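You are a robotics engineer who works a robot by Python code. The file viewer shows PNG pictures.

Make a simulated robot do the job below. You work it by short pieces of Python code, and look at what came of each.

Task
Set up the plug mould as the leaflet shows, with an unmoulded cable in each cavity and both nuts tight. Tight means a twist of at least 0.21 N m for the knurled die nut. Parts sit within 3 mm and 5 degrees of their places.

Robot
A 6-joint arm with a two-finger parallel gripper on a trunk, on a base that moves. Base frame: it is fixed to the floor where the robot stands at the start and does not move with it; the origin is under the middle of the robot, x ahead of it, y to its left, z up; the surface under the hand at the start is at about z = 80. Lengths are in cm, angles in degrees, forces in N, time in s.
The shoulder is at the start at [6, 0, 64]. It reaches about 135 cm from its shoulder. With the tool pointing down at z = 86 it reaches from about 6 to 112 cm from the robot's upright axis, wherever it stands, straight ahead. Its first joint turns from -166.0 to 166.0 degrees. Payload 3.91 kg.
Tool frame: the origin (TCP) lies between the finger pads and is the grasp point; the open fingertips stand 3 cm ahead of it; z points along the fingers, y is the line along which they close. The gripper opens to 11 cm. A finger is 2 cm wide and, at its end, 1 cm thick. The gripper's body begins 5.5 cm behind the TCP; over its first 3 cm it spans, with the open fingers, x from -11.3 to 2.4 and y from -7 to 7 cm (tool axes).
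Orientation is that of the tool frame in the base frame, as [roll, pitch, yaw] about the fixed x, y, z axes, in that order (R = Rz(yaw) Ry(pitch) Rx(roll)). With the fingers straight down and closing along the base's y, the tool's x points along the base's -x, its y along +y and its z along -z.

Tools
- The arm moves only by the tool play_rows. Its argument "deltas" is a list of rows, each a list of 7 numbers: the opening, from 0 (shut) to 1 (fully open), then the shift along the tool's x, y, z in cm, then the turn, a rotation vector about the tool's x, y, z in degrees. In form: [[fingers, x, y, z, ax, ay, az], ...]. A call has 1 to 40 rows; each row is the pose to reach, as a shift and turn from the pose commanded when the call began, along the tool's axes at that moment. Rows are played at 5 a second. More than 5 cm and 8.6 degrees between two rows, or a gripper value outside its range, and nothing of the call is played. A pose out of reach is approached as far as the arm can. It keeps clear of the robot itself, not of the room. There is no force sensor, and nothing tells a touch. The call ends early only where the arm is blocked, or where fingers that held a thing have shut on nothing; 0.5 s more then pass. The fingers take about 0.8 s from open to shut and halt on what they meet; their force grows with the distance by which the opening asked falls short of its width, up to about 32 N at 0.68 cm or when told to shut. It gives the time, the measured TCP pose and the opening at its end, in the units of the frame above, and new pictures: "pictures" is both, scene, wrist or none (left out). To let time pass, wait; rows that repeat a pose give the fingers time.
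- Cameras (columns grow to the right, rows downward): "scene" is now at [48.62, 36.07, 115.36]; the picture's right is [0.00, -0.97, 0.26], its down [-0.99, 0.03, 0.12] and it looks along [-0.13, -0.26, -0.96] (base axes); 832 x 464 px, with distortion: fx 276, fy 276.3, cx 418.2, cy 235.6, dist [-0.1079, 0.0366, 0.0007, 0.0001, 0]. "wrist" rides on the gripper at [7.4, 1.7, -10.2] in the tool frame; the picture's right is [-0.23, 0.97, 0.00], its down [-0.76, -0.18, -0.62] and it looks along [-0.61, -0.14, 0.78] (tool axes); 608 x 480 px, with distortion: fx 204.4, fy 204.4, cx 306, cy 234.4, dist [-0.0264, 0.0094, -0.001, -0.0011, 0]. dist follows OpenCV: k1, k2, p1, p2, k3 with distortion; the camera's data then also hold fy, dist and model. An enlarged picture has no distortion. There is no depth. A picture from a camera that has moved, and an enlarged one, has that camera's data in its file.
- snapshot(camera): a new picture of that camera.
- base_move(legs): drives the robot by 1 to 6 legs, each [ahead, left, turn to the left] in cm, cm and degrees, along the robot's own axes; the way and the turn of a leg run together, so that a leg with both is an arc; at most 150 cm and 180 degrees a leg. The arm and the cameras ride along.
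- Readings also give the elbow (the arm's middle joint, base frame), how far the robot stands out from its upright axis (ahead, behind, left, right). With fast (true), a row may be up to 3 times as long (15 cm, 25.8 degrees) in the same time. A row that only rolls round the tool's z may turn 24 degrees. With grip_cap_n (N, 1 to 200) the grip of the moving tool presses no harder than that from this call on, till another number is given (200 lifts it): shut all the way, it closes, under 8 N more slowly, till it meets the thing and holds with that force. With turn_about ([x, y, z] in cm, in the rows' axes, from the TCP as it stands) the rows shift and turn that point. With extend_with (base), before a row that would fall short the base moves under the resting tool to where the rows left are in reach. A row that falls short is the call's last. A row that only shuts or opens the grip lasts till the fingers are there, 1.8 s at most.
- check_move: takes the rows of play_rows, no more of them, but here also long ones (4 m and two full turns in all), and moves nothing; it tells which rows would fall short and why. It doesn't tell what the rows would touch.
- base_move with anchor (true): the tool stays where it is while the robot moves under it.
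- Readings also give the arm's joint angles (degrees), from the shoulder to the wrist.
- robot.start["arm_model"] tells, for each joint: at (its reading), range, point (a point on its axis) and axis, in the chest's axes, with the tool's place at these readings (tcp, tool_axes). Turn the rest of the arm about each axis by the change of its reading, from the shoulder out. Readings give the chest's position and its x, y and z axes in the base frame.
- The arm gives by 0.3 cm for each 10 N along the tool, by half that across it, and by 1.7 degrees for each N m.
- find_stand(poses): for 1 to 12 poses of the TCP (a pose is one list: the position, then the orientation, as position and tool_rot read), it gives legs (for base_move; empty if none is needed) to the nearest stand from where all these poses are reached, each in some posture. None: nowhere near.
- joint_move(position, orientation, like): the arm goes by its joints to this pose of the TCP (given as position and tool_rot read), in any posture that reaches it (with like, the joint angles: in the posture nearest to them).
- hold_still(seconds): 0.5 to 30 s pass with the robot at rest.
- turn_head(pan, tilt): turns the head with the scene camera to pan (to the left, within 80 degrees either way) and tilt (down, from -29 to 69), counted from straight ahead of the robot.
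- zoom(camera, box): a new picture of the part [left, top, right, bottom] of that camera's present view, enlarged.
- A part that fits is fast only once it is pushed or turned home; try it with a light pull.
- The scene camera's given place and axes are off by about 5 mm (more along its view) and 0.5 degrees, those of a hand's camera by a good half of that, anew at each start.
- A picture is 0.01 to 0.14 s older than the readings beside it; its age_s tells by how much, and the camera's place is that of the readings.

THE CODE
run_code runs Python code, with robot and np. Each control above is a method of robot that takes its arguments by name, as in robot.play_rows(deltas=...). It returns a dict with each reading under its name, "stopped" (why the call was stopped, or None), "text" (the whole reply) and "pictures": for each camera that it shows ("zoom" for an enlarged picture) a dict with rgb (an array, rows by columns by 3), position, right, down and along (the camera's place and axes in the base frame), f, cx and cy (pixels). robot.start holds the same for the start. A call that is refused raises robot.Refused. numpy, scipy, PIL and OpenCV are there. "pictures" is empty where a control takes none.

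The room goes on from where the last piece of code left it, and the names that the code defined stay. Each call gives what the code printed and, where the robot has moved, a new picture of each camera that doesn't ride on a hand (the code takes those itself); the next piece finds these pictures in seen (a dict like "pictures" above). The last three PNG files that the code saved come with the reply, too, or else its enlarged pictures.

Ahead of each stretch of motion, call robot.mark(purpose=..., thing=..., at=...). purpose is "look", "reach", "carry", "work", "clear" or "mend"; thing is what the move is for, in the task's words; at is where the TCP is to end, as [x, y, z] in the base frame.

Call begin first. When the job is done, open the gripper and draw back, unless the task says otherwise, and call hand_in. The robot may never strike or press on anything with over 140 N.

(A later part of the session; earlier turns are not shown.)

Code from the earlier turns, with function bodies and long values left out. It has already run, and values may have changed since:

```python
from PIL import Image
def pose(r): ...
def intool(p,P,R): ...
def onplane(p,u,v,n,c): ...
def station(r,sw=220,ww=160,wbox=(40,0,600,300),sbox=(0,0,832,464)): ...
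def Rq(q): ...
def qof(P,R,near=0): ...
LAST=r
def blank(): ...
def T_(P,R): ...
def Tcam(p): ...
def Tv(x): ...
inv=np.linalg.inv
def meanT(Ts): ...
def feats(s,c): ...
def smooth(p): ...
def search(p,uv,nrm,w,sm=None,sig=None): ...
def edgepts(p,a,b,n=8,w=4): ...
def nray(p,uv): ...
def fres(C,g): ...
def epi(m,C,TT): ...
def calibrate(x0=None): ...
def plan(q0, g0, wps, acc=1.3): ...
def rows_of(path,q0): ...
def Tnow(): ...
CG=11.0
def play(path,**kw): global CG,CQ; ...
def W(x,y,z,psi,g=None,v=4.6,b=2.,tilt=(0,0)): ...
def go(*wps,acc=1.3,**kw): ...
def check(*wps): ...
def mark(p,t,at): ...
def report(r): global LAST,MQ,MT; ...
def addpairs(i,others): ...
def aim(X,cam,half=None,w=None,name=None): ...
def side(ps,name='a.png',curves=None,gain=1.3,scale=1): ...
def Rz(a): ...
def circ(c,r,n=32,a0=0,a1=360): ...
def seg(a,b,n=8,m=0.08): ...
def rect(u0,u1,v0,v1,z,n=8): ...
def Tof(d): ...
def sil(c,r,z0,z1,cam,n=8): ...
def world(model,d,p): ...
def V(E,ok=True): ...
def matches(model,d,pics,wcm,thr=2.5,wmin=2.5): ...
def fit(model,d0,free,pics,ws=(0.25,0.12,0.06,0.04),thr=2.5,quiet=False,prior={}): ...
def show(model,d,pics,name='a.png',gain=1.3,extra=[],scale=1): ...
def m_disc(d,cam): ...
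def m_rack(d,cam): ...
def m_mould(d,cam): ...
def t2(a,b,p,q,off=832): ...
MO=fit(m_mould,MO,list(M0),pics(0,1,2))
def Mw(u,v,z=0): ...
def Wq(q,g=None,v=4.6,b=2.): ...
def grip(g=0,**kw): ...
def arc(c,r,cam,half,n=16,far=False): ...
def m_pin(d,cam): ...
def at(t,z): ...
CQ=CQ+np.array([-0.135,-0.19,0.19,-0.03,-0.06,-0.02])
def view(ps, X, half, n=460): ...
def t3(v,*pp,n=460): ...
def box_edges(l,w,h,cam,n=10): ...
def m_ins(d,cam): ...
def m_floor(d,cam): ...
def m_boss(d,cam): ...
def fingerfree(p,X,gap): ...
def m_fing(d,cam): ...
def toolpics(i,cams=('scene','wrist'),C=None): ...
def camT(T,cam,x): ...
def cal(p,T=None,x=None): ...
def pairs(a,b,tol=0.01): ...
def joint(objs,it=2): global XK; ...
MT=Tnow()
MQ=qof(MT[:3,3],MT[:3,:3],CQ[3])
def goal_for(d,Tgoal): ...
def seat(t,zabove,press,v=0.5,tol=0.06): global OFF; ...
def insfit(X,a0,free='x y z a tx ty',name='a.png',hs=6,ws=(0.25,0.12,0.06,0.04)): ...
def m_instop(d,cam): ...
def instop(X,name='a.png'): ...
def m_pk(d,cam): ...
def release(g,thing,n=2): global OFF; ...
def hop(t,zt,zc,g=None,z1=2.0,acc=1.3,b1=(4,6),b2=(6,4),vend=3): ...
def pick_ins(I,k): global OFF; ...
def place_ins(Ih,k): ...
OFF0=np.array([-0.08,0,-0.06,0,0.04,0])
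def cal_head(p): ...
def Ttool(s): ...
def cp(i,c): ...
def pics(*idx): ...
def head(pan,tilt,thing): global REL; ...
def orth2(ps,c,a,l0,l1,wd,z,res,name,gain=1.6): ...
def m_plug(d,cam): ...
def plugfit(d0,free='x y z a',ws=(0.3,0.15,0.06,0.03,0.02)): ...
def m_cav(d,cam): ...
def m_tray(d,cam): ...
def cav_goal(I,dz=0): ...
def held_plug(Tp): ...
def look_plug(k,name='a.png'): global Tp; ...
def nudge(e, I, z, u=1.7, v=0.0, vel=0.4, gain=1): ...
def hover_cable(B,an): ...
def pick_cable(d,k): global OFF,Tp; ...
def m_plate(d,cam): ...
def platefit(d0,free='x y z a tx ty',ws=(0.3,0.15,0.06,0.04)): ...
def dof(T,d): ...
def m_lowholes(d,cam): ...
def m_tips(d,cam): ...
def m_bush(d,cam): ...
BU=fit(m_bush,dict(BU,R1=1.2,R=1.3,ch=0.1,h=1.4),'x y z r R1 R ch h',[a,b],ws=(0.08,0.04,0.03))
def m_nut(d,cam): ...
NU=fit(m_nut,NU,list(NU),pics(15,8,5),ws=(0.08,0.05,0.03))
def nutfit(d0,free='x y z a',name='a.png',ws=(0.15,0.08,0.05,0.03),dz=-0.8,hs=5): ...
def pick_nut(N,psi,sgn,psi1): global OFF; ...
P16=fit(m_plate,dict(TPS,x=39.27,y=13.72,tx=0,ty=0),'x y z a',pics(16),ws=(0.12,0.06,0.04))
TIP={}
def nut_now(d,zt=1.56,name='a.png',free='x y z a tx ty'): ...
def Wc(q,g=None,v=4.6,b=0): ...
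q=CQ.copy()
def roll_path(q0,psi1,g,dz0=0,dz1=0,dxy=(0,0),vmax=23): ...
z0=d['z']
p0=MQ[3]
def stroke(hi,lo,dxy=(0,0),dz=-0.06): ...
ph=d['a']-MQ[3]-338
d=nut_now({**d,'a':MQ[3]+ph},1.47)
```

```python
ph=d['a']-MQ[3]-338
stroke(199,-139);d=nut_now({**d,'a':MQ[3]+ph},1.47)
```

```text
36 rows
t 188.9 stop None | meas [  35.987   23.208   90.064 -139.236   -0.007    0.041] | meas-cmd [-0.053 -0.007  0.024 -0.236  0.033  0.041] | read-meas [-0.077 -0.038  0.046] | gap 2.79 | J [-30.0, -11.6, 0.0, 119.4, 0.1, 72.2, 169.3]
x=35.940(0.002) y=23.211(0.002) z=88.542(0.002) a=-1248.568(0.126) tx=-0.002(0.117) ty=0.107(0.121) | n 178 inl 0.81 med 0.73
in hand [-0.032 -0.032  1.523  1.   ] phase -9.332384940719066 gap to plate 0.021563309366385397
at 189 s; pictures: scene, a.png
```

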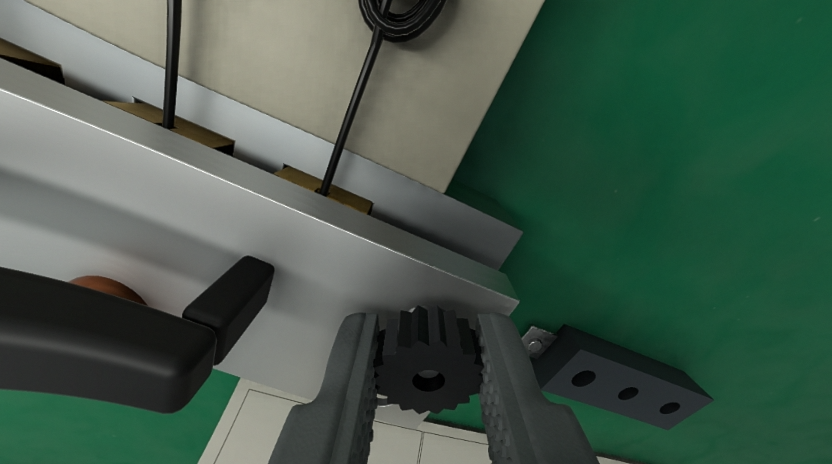

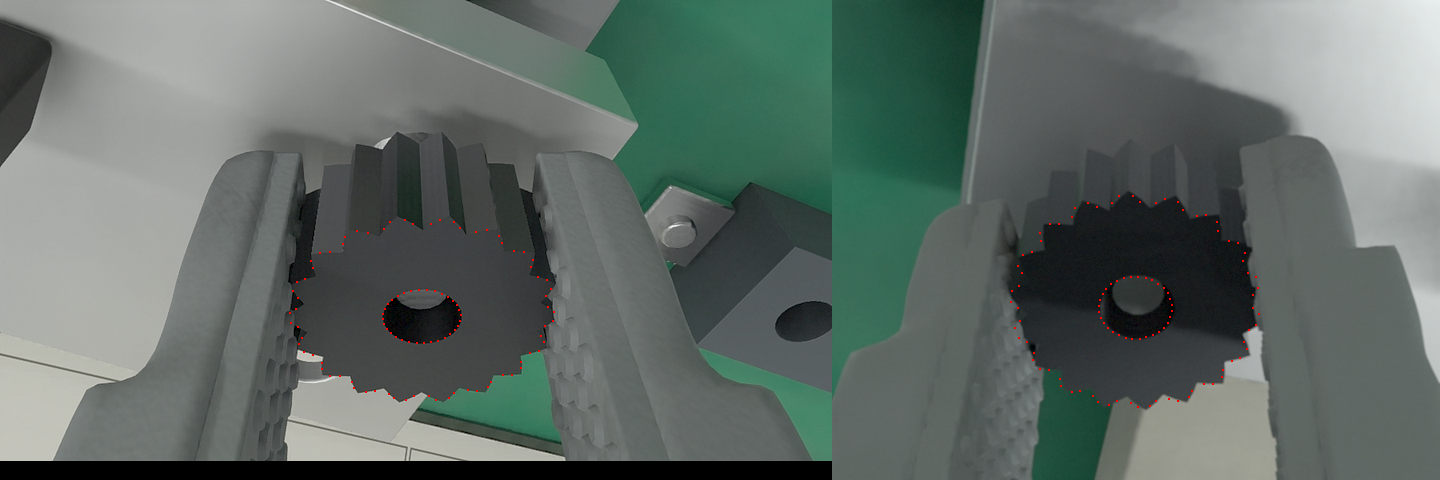

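```python
def tighten(d,step=17,nmax=8,lim=0.75):
    for k in range(nmax):
        ph=d['a']-MQ[3];a0=d['a'];q=CQ.copy();q[3]-=step
        play([np.r_[CQ+(q-CQ)*f,0] for f in(0.35,0.72,1)])
        d=nut_now({**d,'a':MQ[3]+ph},MQ[2]-d['z'],free='x y z a');slip=(d['a']-MQ[3]-ph+2)%20-2
        print('>>> twist deg',round(MQ[3]-CQ[3],2),'slip',round(slip,1))
        if MQ[3]-CQ[3]>lim or slip>5: break
    return d
ph=d['a']-MQ[3]-338
stroke(199,140,dz=0);d=nut_now({**d,'a':MQ[3]+ph},1.47)
if MQ[3]-CQ[3]<0.75: d=tighten(d)
```

```text
24 rows
t 195.0 stop None | meas [ 35.958  23.209  89.918 139.893   0.035   0.088] | meas-cmd [-0.082 -0.006 -0.122 -0.107  0.075  0.088] | read-meas [ 0.102 -0.009 -0.078] | gap 2.75 | J [-30.1, -11.6, 0.0, 119.5, 0.1, 72.0, -109.8]
x=35.973(0.001) y=23.197(0.001) z=88.517(0.001) a=-1307.571(0.075) tx=-0.161(0.097) ty=-0.018(0.099) | n 175 inl 0.99 med 0.22
in hand [ 0.022 -0.002  1.401  1.   ] phase -7.463594109641008 gap to plate -0.0028724885341802064
t 196.1 stop None | meas [ 35.973  23.207  89.912 122.77    0.15    0.181] | meas-cmd [-0.066 -0.007 -0.128 -0.23   0.19   0.181] | read-meas [ 0.107  0.003 -0.082] | gap 2.75 | J [-30.0, -11.6, 0.0, 119.5, 0.2, 72.0, -92.8]
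x=35.977(0.002) y=23.191(0.002) z=88.515(0.002) a=-1324.532(0.082) | n 172 inl 0.99 med 0.39
in hand [0.021 0.004 1.397 1.   ] phase -7.302203321056595 gap to plate -0.004890795995308395
>>> twist deg -0.23 slip 0.2
t 197.1 stop None | meas [ 35.984  23.214  89.902 105.876   0.107   0.146] | meas-cmd [-0.056 -0.001 -0.138 -0.124  0.147  0.146] | read-meas [ 0.106  0.006 -0.072] | gap 2.75 | J [-30.0, -11.6, 0.0, 119.5, 0.1, 71.9, -75.8]
x=35.979(0.002) y=23.190(0.002) z=88.509(0.002) a=-1341.293(0.099) | n 174 inl 0.99 med 0.54
in hand [0.025 0.008 1.393 1.   ] phase -7.168486187400958 gap to plate -0.011088128557659616
>>> twist deg -0.12 slip 0.1
t 198.1 stop None | meas [35.998 23.154 89.899 89.383  0.169  0.132] | meas-cmd [-0.041 -0.061 -0.141  0.383  0.209  0.132] | read-meas [ 0.112  0.016 -0.069] | gap 2.75 | J [-30.0, -11.6, 0.0, 119.5, 0.2, 71.9, -59.4]
x=35.980(0.002) y=23.182(0.002) z=88.511(0.002) a=-1355.603(0.110) | n 176 inl 0.98 med 0.70
in hand [-0.024  0.016  1.388  1.   ] phase -4.986026628507034 gap to plate -0.009274093446038023
>>> twist deg 0.38 slip 2.2
t 199.1 stop None | meas [35.999 23.181 89.949 72.533  0.08   0.258] | meas-cmd [-0.041 -0.034 -0.091  0.533  0.12   0.258] | read-meas [0.041 0.019 0.051] | gap 2.79 | J [-30.1, -11.5, 0.0, 119.4, 0.1, 72.1, -42.4]
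x=35.971(0.002) y=23.177(0.002) z=88.516(0.002) a=-1363.603(0.109) | n 179 inl 0.97 med 0.62
in hand [0.012 0.018 1.433 1.   ] phase 3.8649848537090747 gap to plate -0.004477755875583966
>>> twist deg 0.53 slip 8.9
at 199 s; pictures: scene, a.png
```

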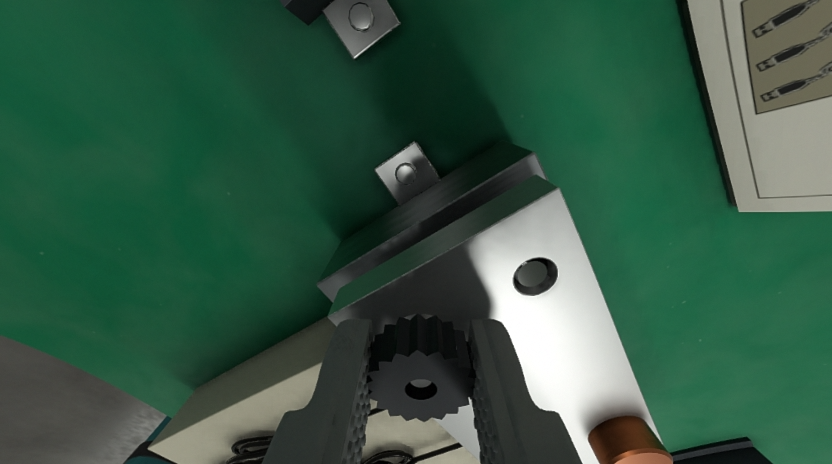

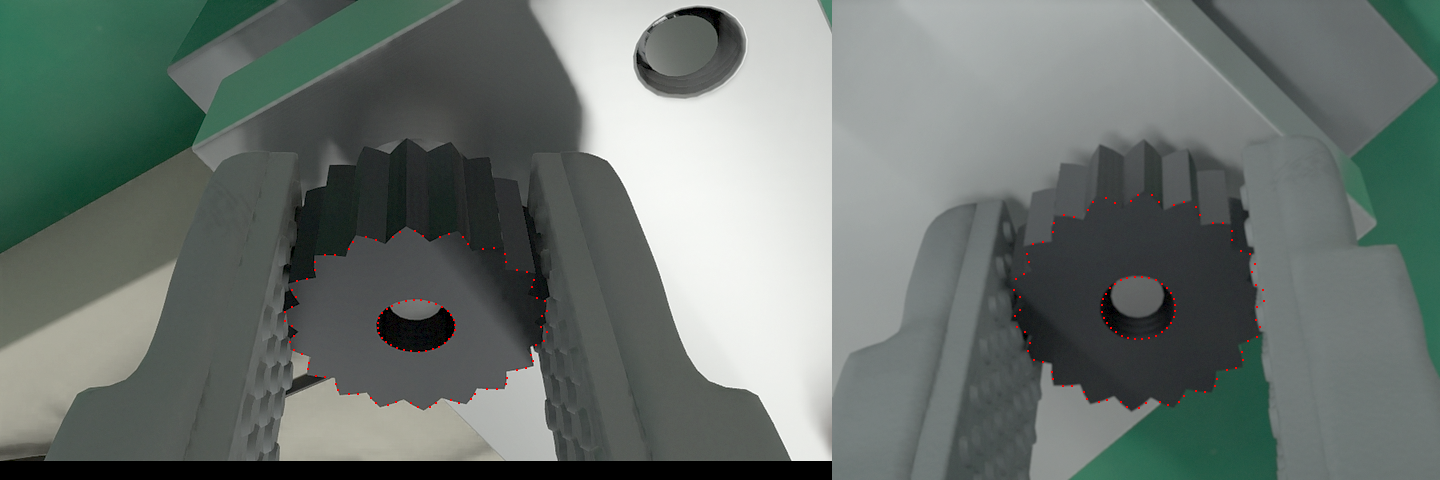

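```python
d=tighten(d,step=12,nmax=1)
NUT_L=dict(d)
NU2=fit(m_disc,dict(x=36.95,y=-14.44,z=81.93,r=0.426),'x y z',pics(4,11,16),ws=(0.1,0.05))
```

```text
t 200.2 stop None | meas [35.988 23.169 89.994 60.312  0.038  0.16 ] | meas-cmd [-0.051 -0.045 -0.046  0.312  0.078  0.16 ] | read-meas [0.052 0.021 0.046] | gap 2.79 | J [-30.1, -11.6, 0.0, 119.4, 0.0, 72.1, -30.2]
x=35.968(0.002) y=23.180(0.002) z=88.520(0.002) a=-1363.626(0.107) | n 182 inl 0.96 med 0.57
in hand [-0.001  0.018  1.475  1.   ] phase -3.9384942776300704 gap to plate -0.0004346194814388582
>>> twist deg 0.31 slip 12.2
x=36.933(0.003) y=-14.500(0.004) z=81.916(0.002) | n 165 inl 0.91 med 0.53
at 200 s; pictures: scene, a.png
```

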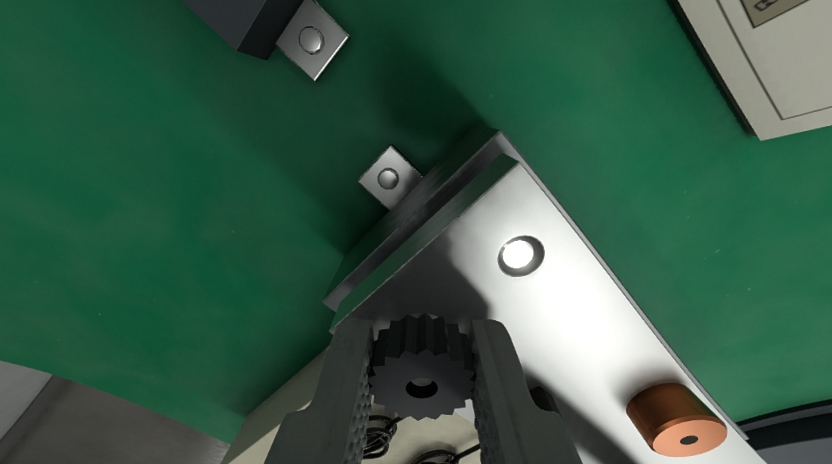

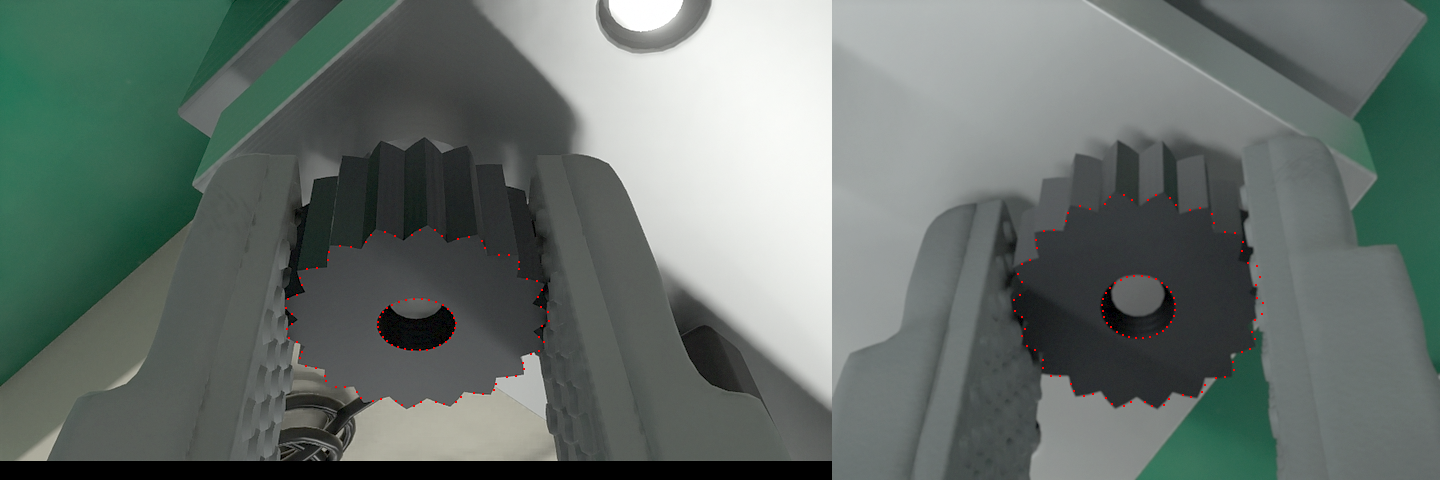

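```python
def let_go_nut():
    p0=MQ[3];mark('clear','knurled die nut',at(MQ,96));play([np.r_[CQ,4.0]]);print('spring-back',p0-MQ[3],'deg ->',(p0-MQ[3])/1.7,'N m');return (p0-MQ[3])/1.7
tq=let_go_nut()
d=nut_now(d,MQ[2]-d['z'],'b.png','x y z a')
best=None
for a0 in(0,5,10,15):
    dd=fit(m_nut,{**NU,**NU2,'a':a0},'a',pics(4,11,16),ws=(0.06,0.03),quiet=True);n=sum(len(m[1]) for m in matches(m_nut,dd,pics(4,11,16),0.02,wmin=1))
    if best is None or n>best[0]: best=(n,dd)
NU2=best[1];print(NU2)
if tq>0.23:
    OFF=OFF0.copy();psi=NU2['a']+20*round((125-NU2['a'])/20);t=[NU2['x'],NU2['y'],83.5,psi]
    mark('reach','knurled die nut',t)
    r=hop(t,86.9,96.5,4.2,z1=2.0,b1=(4,3),b2=(6,6))
    NU2,a,b=nutfit(NU2)
```

```text
t 200.7 stop None | meas [36.007 23.144 89.991 59.852  0.002  0.208] | meas-cmd [-0.032 -0.07  -0.049 -0.148  0.042  0.208] | read-meas [0.053 0.016 0.049] | gap 3.99 | J [-30.0, -11.5, 0.0, 119.4, 0.0, 72.2, -29.8]
spring-back 0.459776717201521 deg -> 0.27045689247148297 N m
x=35.966(0.002) y=23.184(0.002) z=88.517(0.002) a=-1363.563(0.099) | n 210 inl 0.95 med 0.65
in hand [-0.016  0.052  1.474  1.   ] phase -3.4155676359619065 gap to plate -0.0026922891678680116
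{'x': 36.9334561730583, 'y': -14.500393369077345, 'z': 81.91613015224827, 'a': 13.825202509649692, 'r': 0.426, 'Ro': 1.5144414947572298, 'Ri': 1.3106602342097167}
16 rows
t 205.1 stop None | meas [ 37.049 -14.494  86.745 133.749  -0.08    0.372] | meas-cmd [ 0.036  0.007 -0.215 -0.076 -0.04   0.372] | read-meas [-0.139 -0.076 -0.045] | gap 4.31 | J [19.4, -13.3, 0.0, 124.4, -0.1, 69.1, -153.1]
x=36.939(0.001) y=-14.477(0.001) z=81.881(0.002) a=13.829(0.074) | n 212 inl 0.98 med 0.33
at 205 s; pictures: scene, b.png, a.png
```

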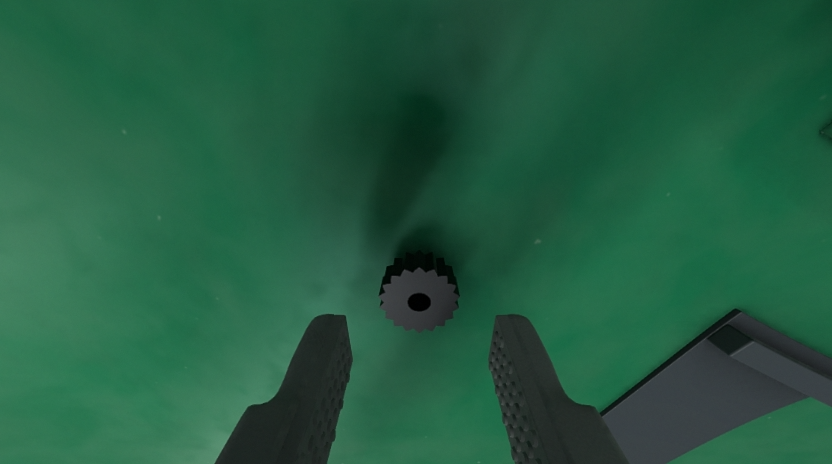

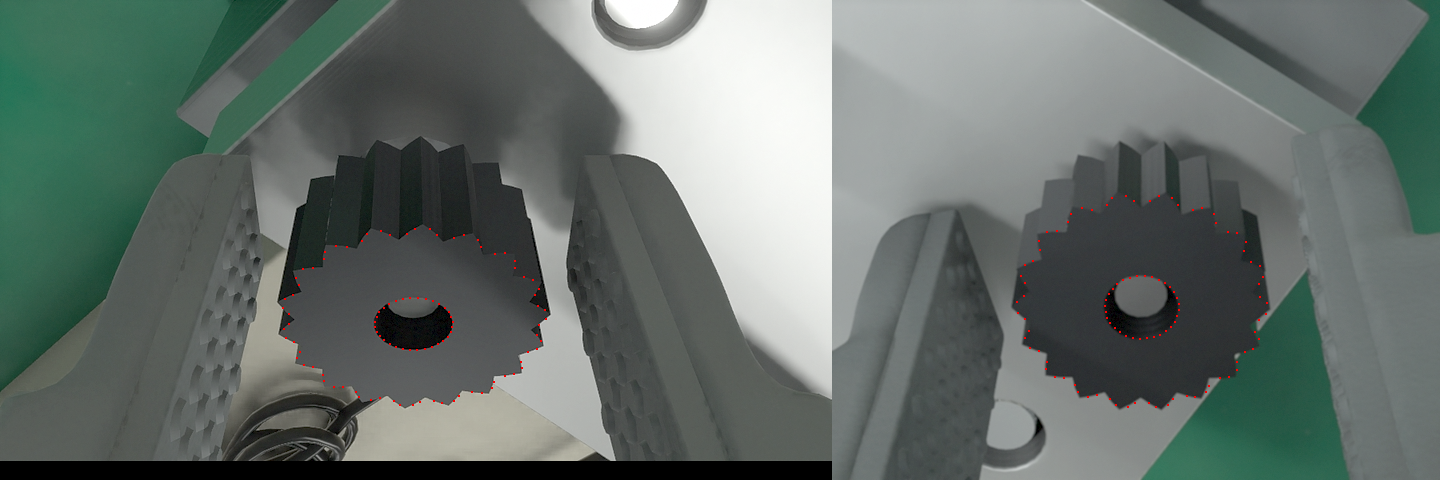

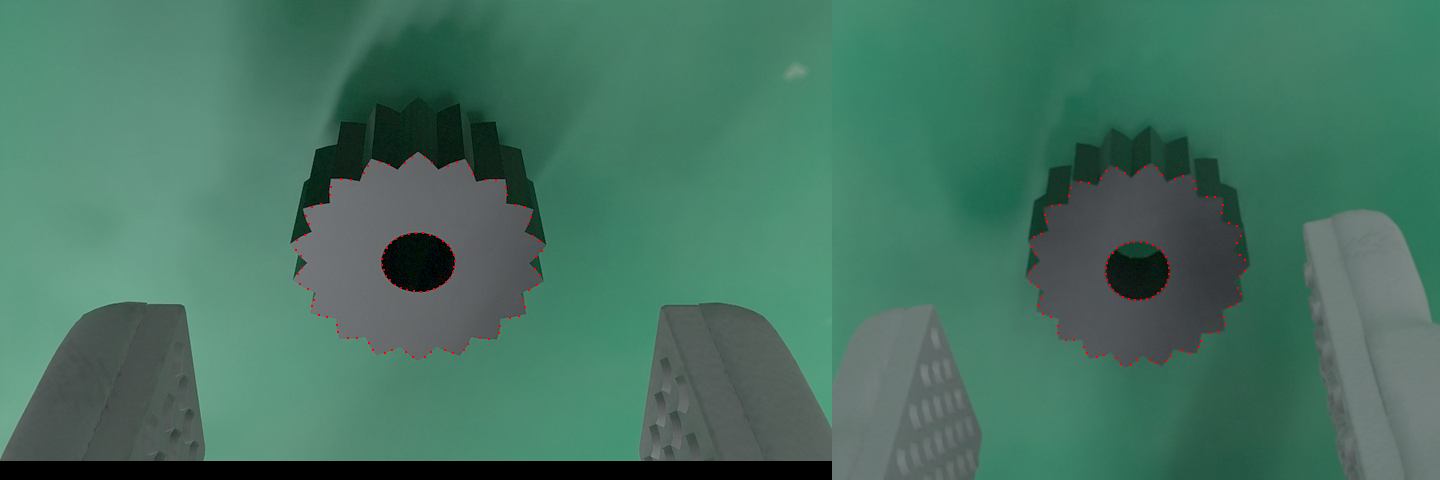

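```python
d,a,b=pick_nut(NU2,133.8,-1,173)
s=station(LAST)
Pn=fit(m_plate,P16,'x y z a',pics(s['i']),ws=(0.12,0.06,0.04));print(Tof(Pn)@TIP[-1])
H=Mw(-0.6,-10,2.6);h=fit(m_disc,dict(x=H[0],y=H[1],z=86.52,r=0.52),'x y r',[a,b],ws=(0.1,0.05));print(Tof(Pn)@[-0.6,-10,0,1])
err=Tof(Pn)@TIP[-1]-Tof(d)@[0,0,-2,1];print(err,inv(MT)@[d['x'],d['y'],d['z'],1])
```

```text
4 rows
t 206.3 stop None | meas [ 36.809 -14.472  83.433 133.756  -0.059  -0.111] | meas-cmd [-0.14   0.009 -0.22  -0.089 -0.067  0.112] | read-meas [-0.069 -0.018  0.087] | gap 4.31 | J [19.5, -12.6, 0.0, 127.5, 0.1, 64.9, -153.3]
x=36.945(0.001) y=-14.481(0.001) z=81.889(0.001) a=13.861(0.071) | n 212 inl 0.98 med 0.26
[ 0.097 -0.091  1.545  1.   ]
t 207.0 stop None | meas [ 36.871 -14.493  83.464 133.744  -0.059   0.004] | meas-cmd [-0.078 -0.012 -0.19  -0.101 -0.066  0.227] | read-meas [-0.001  0.063  0.126] | gap 2.75 | J [19.5, -12.5, 0.0, 127.3, 0.1, 65.0, -153.3]
12 rows
t 209.9 stop None | meas [ 41.411   4.082  92.469 173.072  -0.357   0.122] | meas-cmd [-0.037  0.141 -0.001  0.072 -0.317  0.122] | read-meas [-0.001 -0.012  0.021] | gap 2.75 | J [-5.2, -12.7, 0.0, 117.7, -0.3, 75.0, -167.7]
x=41.494(0.003) y=4.075(0.002) z=90.897(0.002) a=53.388(0.115) tx=-0.275(0.156) ty=0.157(0.100) | n 178 inl 0.93 med 0.42
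station 19 25 12 26.0 s
x=39.271(0.002) y=13.754(0.002) z=86.462(0.003) a=15.514(0.016) | n 322 inl 0.71 med 0.81
[41.387  3.952 88.178  1.   ]
x=41.304(0.005) y=3.976(0.005) r=0.508(0.004) | n 51 inl 0.86 med 0.81
[41.368  3.957 86.462  1.   ]
[-0.101 -0.113 -0.719  0.   ] [ 0.086 -0.013  1.573  1.   ]
at 210 s; pictures: scene, b.png, a.png
```

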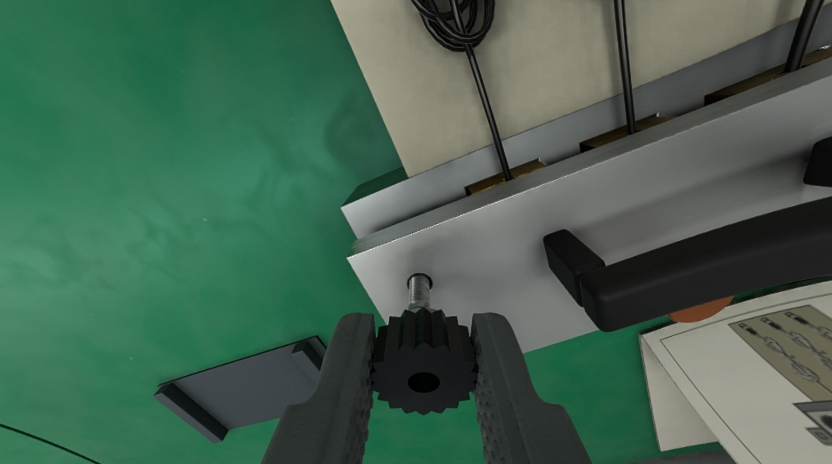

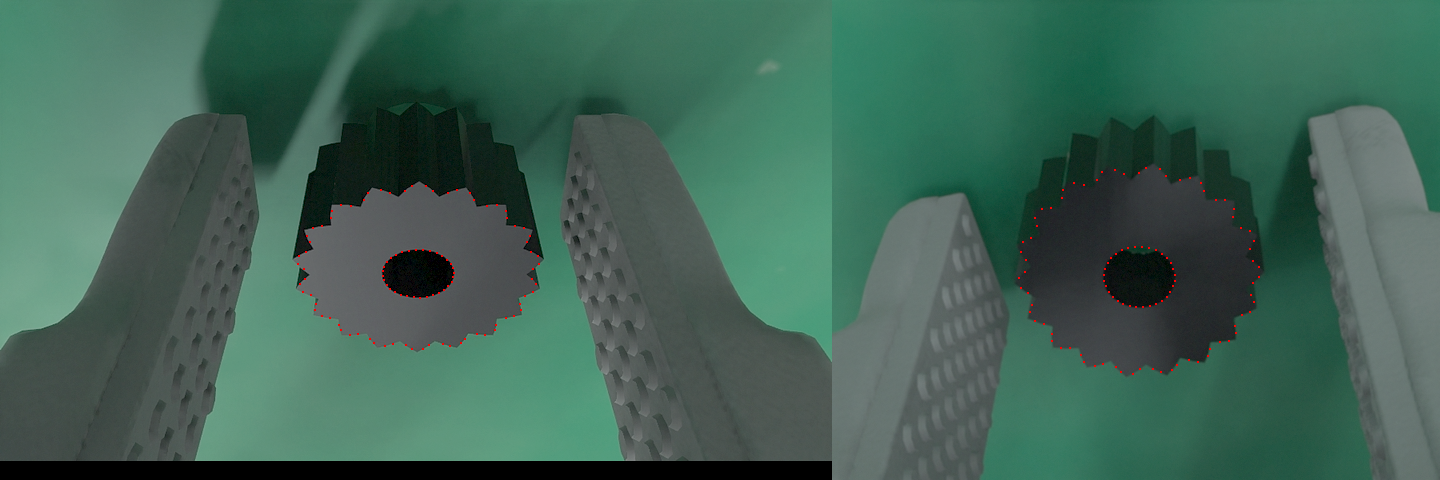

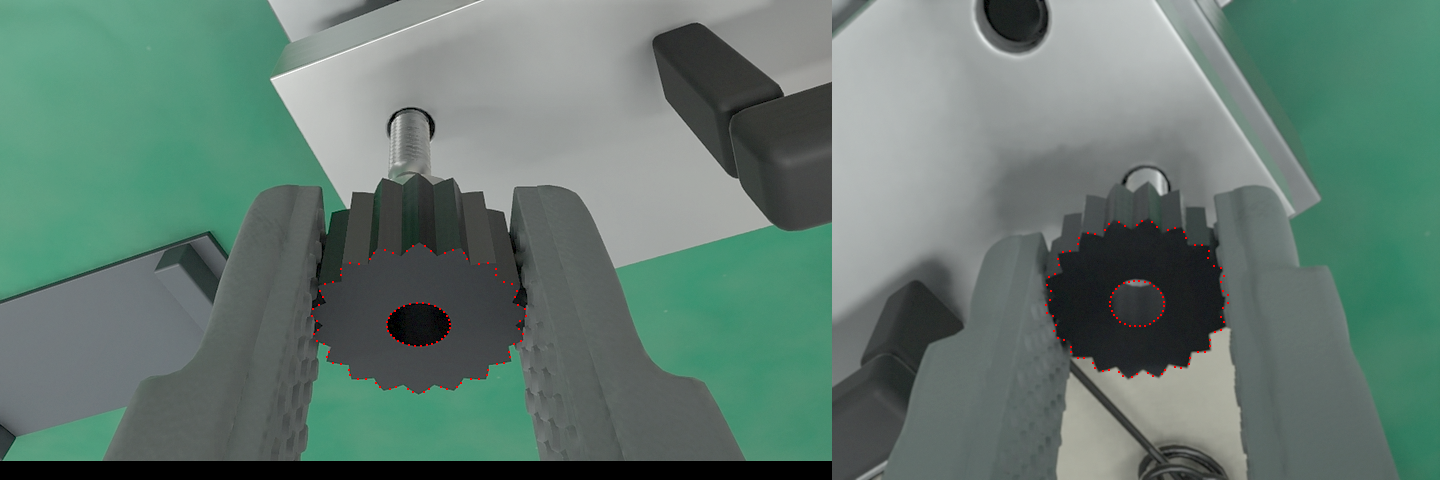

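```python
OFF=MQ-CQ;t=MQ.copy();t[0]-=0.10;t[1]-=0.09
go(Wq(at(t,MQ[2]-0.25),v=0.4,b=0.05),Wq(at(t,91.3),v=0.3),acc=0.25);print(MQ-at(t,91.3))
assert MQ[2]<91.47
go(Wq(at(t,90.3),v=0.35),acc=0.3)
d=nut_now(d,1.57,'b.png');assert abs(d['z']-89.0)<0.08
mark('work','knurled die nut',MQ)
z0=d['z'];p0=MQ[3];AX=np.array([d['x'],d['y']]);dxy=AX-np.array([-0.06,0.02])-CQ[:2];print(dxy);assert np.linalg.norm(dxy)<0.2
play(roll_path(CQ,-164,0,dz0=0.05,dxy=dxy))
d=nut_now({**d,'a':d['a']+MQ[3]-p0});print('pitch',(z0-d['z'])/(p0-MQ[3])*360)
```

```text
6 rows
t 211.5 stop None | meas [ 41.271   3.911  91.211 173.061  -0.353   0.109] | meas-cmd [-0.077  0.059 -0.09   0.061 -0.313  0.109] | read-meas [-0.071  0.029  0.089] | gap 2.75 | J [-5.0, -12.6, 0.0, 119.0, -0.3, 73.6, -167.9]
[-0.039 -0.081 -0.089 -0.011  0.004 -0.013]
5 rows
t 212.5 stop None | meas [ 41.262   3.96   90.581 173.076  -0.232   0.097] | meas-cmd [-0.086  0.109  0.28   0.076 -0.192  0.097] | read-meas [ 0.058  0.01  -0.081] | gap 2.74 | J [-5.0, -12.5, 0.0, 119.6, -0.1, 72.9, -168.0]
x=41.377(0.002) y=3.951(0.002) z=89.002(0.002) a=55.483(0.106) tx=-0.079(0.139) ty=-0.112(0.102) | n 177 inl 0.98 med 0.52
in hand [ 0.117 -0.011  1.578  1.   ] phase 2.4079175728624733 gap to plate 0.48238553579236054
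[0.089 0.079]
t 216.4 stop None | meas [  41.272    3.917   90.46  -164.056   -0.377    0.147] | meas-cmd [-0.165 -0.013  0.109 -0.056 -0.337  0.147] | read-meas [-0.052  0.053 -0.01 ] | gap 2.72 | J [-5.1, -12.4, 0.0, 119.6, -0.3, 72.9, 169.2]
x=41.365(0.002) y=3.947(0.004) z=88.884(0.002) a=-280.909(0.127) tx=-0.053(0.161) ty=-0.154(0.116) | n 177 inl 0.93 med 0.89
in hand [ 0.104 -0.011  1.575  1.   ] phase 3.146358230839013 gap to plate 0.364380508981327
pitch 0.126009653386308
at 216 s; pictures: scene, b.png, a.png
```

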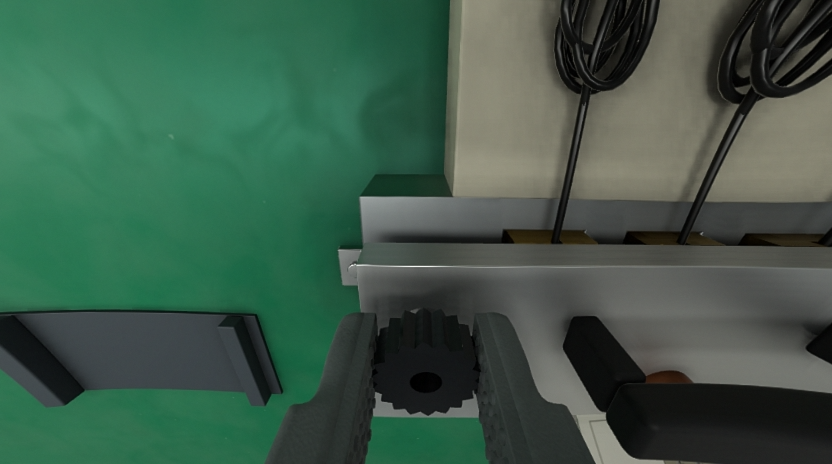

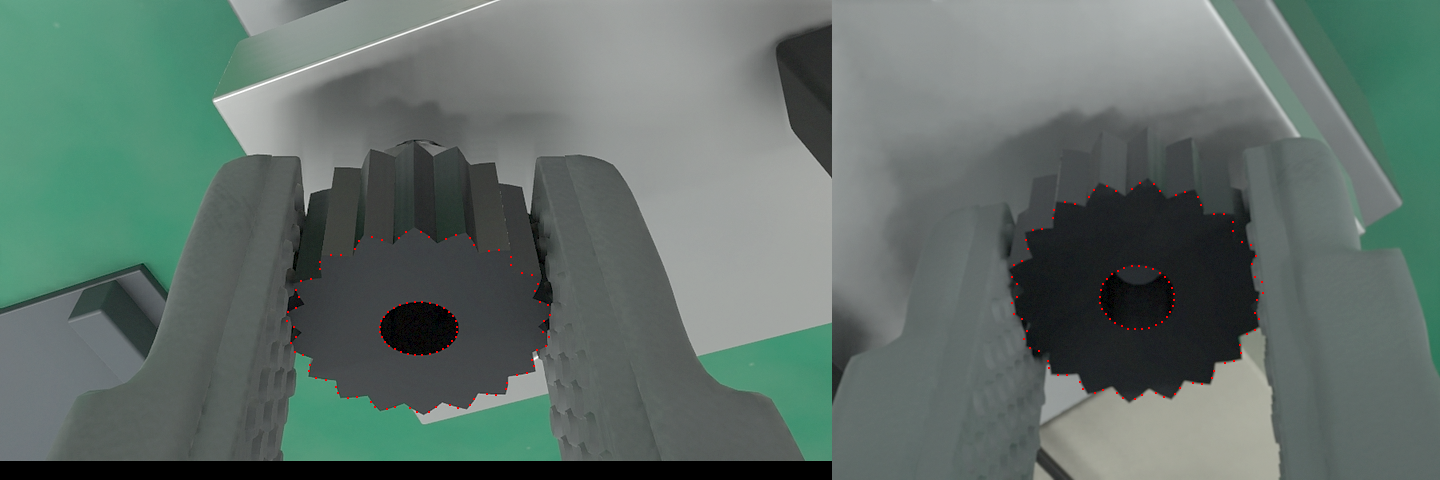

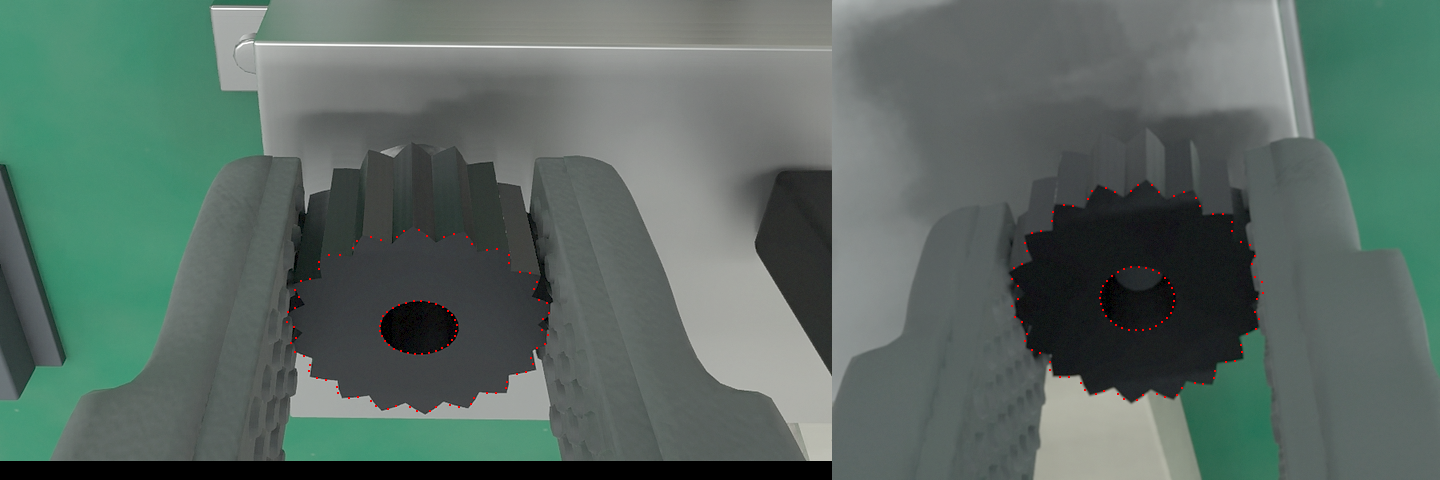

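```python
for k in range(3):
    z0=d['z'];ph=d['a']-MQ[3]-338
    stroke(174,-164);d=nut_now({**d,'a':MQ[3]+ph},MQ[2]-z0+0.117,free='x y z a')
    assert 0.07<z0-d['z']<0.16
```

```text
36 rows
t 224.9 stop None | meas [  41.342    3.933   90.133 -164.192   -0.355    0.215] | meas-cmd [-0.095  0.002 -0.098 -0.192 -0.315  0.215] | read-meas [-0.092 -0.053  0.097] | gap 2.8 | J [-5.1, -12.2, 0.0, 119.8, -0.3, 72.6, 169.4]
x=41.369(0.002) y=3.956(0.002) z=88.768(0.002) a=-618.573(0.107) | n 177 inl 0.87 med 0.62
in hand [ 0.039 -0.021  1.364  1.   ] phase 5.618381360664046 gap to plate 0.24803237731678962
36 rows
t 233.9 stop None | meas [  41.356    3.926   89.993 -163.995   -0.02     0.044] | meas-cmd [-0.081 -0.005 -0.118  0.005  0.02   0.044] | read-meas [-0.136  0.004  0.057] | gap 2.84 | J [-4.9, -12.3, 0.0, 120.0, 0.1, 72.2, 168.9]
x=41.365(0.002) y=3.955(0.002) z=88.646(0.002) a=-956.789(0.109) | n 180 inl 0.88 med 0.65
in hand [ 0.018 -0.026  1.347  1.   ] phase 7.205452172325067 gap to plate 0.1257864917302811
36 rows
t 242.4 stop None | meas [  41.372    3.931   89.954 -163.997   -0.097    0.103] | meas-cmd [-0.065  0.001 -0.037  0.003 -0.057  0.103] | read-meas [-0.142 -0.001  0.056] | gap 2.74 | J [-4.9, -12.3, 0.0, 120.0, 0.0, 72.3, 169.0]
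x=41.367(0.002) y=3.954(0.002) z=88.530(0.002) a=-1295.515(0.113) | n 171 inl 0.81 med 0.67
in hand [ 0.004 -0.025  1.424  1.   ] phase 8.482333284813194 gap to plate 0.01010535772006449
at 242 s; pictures: scene, a.png
```

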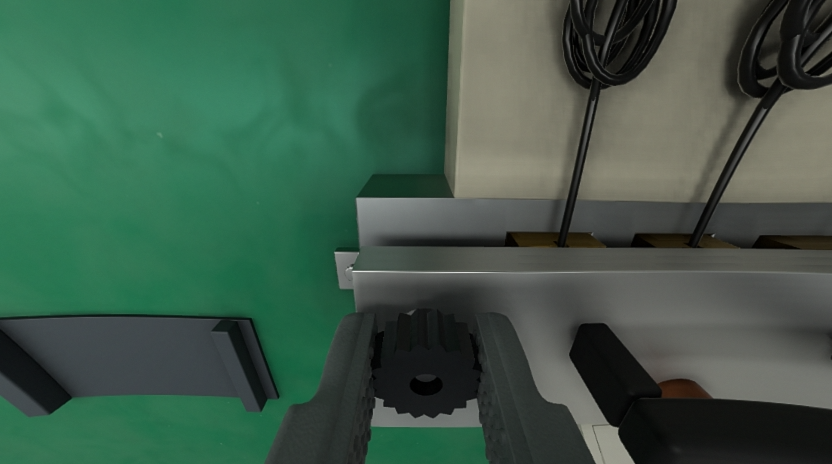

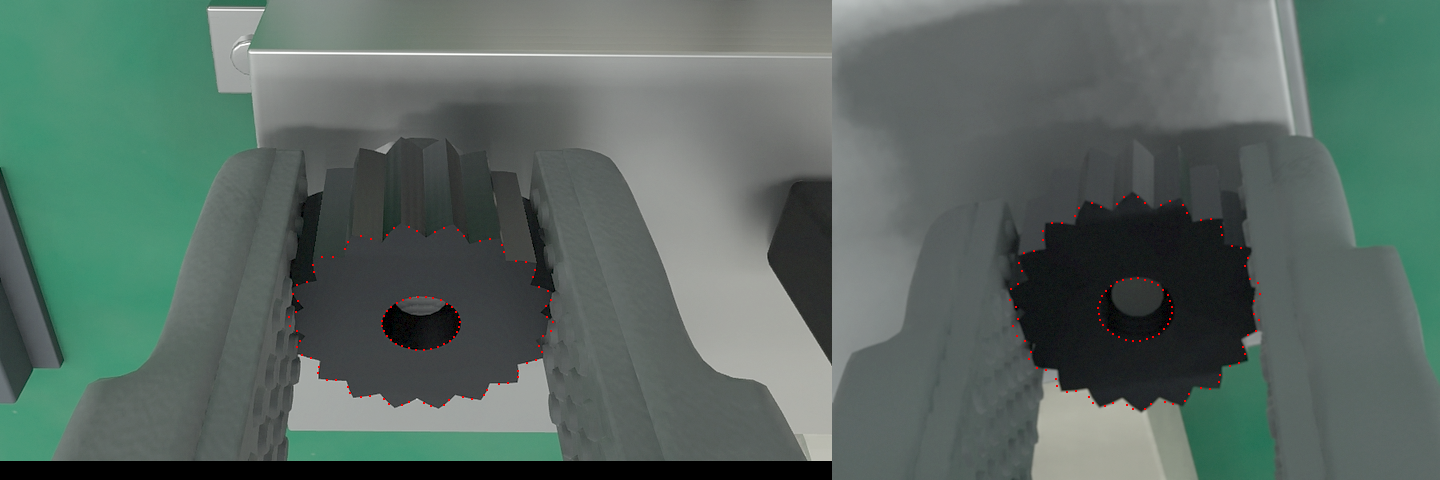

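```python
ph=d['a']-MQ[3]-320
stroke(156,68,dz=0);d=nut_now({**d,'a':MQ[3]+ph},1.42,free='x y z a')
d=tighten(d,nmax=5)
a0=d['a'];d=tighten(d,step=12,nmax=1);print('last step turned the nut by',a0-d['a'],'total',55.5-d['a'])
```

```text
24 rows
t 248.6 stop None | meas [41.41   3.953 90.02  68.253  0.096  0.037] | meas-cmd [-0.027  0.022  0.029  0.253  0.136  0.037] | read-meas [0.16  0.027 0.04 ] | gap 2.82 | J [-4.9, -12.3, 0.0, 120.0, 0.1, 72.1, -63.3]
x=41.377(0.002) y=3.927(0.002) z=88.528(0.002) a=-1383.236(0.104) | n 177 inl 0.95 med 0.54
in hand [0.039 0.02  1.492 1.   ] phase 8.511701698027537 gap to plate 0.007652289004653312
t 249.7 stop None | meas [41.384  3.892 90.011 51.488  0.097  0.016] | meas-cmd [-0.053 -0.039  0.02   0.488  0.137  0.016] | read-meas [0.166 0.038 0.049] | gap 2.81 | J [-4.9, -12.3, 0.0, 120.0, 0.0, 72.1, -46.5]
x=41.379(0.002) y=3.921(0.002) z=88.524(0.002) a=-1396.141(0.093) | n 173 inl 0.92 med 0.44
in hand [-0.018  0.019  1.487  1.   ] phase -7.629054720525573 gap to plate 0.004185968333473511
>>> twist deg 0.49 slip 3.9
t 251.3 stop None | meas [41.316  3.859 90.005 34.475  0.044  0.092] | meas-cmd [-0.121 -0.072  0.014  0.475  0.084  0.092] | read-meas [-0.106 -0.009 -0.045] | gap 2.76 | J [-4.9, -12.3, 0.0, 120.0, 0.0, 72.2, -29.5]
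x=41.376(0.002) y=3.923(0.002) z=88.526(0.002) a=-1420.128(0.100) | n 172 inl 0.98 med 0.50
in hand [-0.087  0.016  1.479  1.   ] phase 5.39718342569472 gap to plate 0.006154817961657955
>>> twist deg 0.47 slip 13.0
t 252.4 stop None | meas [41.296  3.862 89.998 22.663  0.161  0.335] | meas-cmd [-0.141 -0.068  0.008  0.663  0.201  0.335] | read-meas [-0.096 -0.012 -0.048] | gap 2.78 | J [-4.9, -12.2, 0.0, 119.9, 0.1, 72.4, -17.8]
x=41.375(0.002) y=3.919(0.002) z=88.529(0.002) a=-1426.512(0.098) | n 177 inl 0.98 med 0.54
in hand [-0.102  0.015  1.469  1.   ] phase -9.174750555348737 gap to plate 0.008544364653573666
>>> twist deg 0.66 slip 5.4
last step turned the nut by 6.3841647988017485 total 1482.0120306540357
at 252 s; pictures: scene, a.png
```

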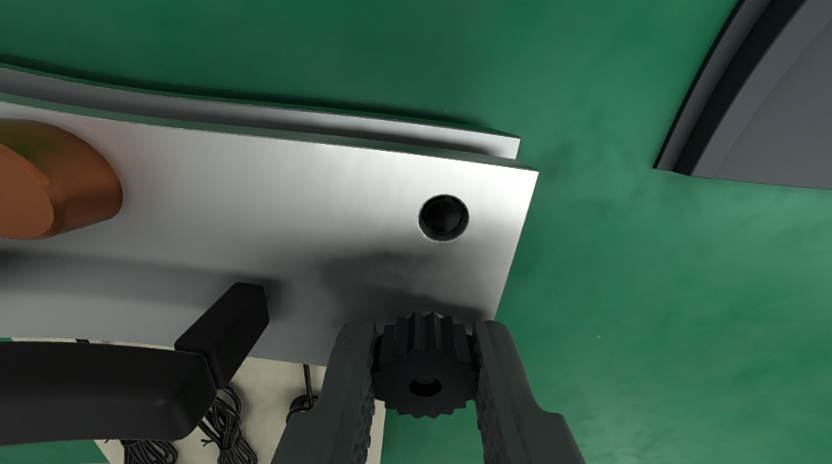

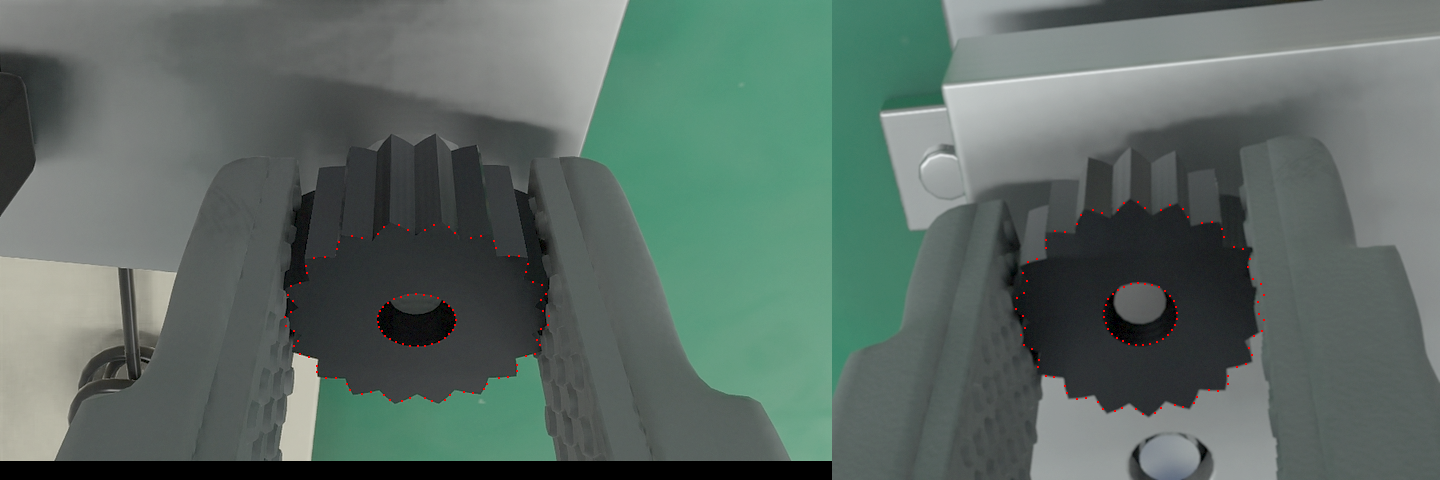

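```python
NUT_R=dict(d)
tq=let_go_nut();assert tq>0.25
OFF=OFF0.copy();c=CQ+OFF;t=[*Mw(-4,-2)[:2],108,15.7]
mark('clear','plug mould',t)
go(Wq(at(c,c[2]+3.5),v=2.5,b=0),Wq(at(c,99),5,b=(4,5)),Wq(t,11))
s=station(LAST)
Pf=fit(m_plate,P16,'x y z a tx ty',pics(s['i']),ws=(0.12,0.06,0.04))
for N in(NUT_L,NUT_R): n=fit(m_nut,N,'x y z a',pics(s['i']),ws=(0.08,0.04));print('turned since',n['a']-N['a'])
H=Mw(3.4,0,3.93);fit(m_bush,dict(BU,x=H[0],y=H[1],z=H[2]),'x y z tx ty',pics(s['i']),ws=(0.12,0.06,0.04));print(H)
img=orth2(cp(s['i'],'scene'),[MO['x'],MO['y']],MO['a'],-24,8,15,84.6,30,None,gain=1.3);Image.fromarray(np.rot90(img)).save('a.png')
b=aim(Mw(-3,0,1),'wrist',14);side([b],'b.png',scale=2)
```

```text
t 252.9 stop None | meas [41.309  3.826 89.987 22.178  0.162  0.414] | meas-cmd [-0.128 -0.105 -0.003  0.178  0.202  0.414] | read-meas [-0.099 -0.016 -0.047] | gap 3.96 | J [-4.8, -12.2, 0.0, 119.9, 0.1, 72.5, -17.4]
spring-back 0.48481661811113597 deg -> 0.28518624594772707 N m
9 rows
t 255.3 stop None | meas [ 35.992  10.614 108.039  15.846   0.221   0.069] | meas-cmd [-0.023 -0.113 -0.021  0.146  0.261  0.069] | read-meas [-0.022 -0.054  0.071] | gap 10.79 | J [-14.8, -17.3, 0.0, 105.1, 0.1, 92.1, -1.0]
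station 20 25 12 25.5 s
x=39.270(0.002) y=13.736(0.004) z=86.487(0.005) a=15.586(0.012) tx=0.327(0.048) ty=-0.111(0.081) | n 607 inl 0.67 med 1.07
x=35.952(0.002) y=23.207(0.004) z=88.489(0.008) a=-1363.695(0.097) | n 215 inl 0.88 med 0.39
turned since -0.06893951600773107
x=41.372(0.001) y=3.918(0.003) z=88.462(0.007) a=-1426.477(0.073) | n 379 inl 0.86 med 0.41
turned since 0.034700364725722466
x=42.527(0.002) y=14.704(0.001) z=87.849(0.007) tx=0.703(0.168) ty=-0.016(0.190) | n 581 inl 0.86 med 0.67
[42.52 14.65 87.84]
at 255 s; pictures: scene, a.png, b.png
```

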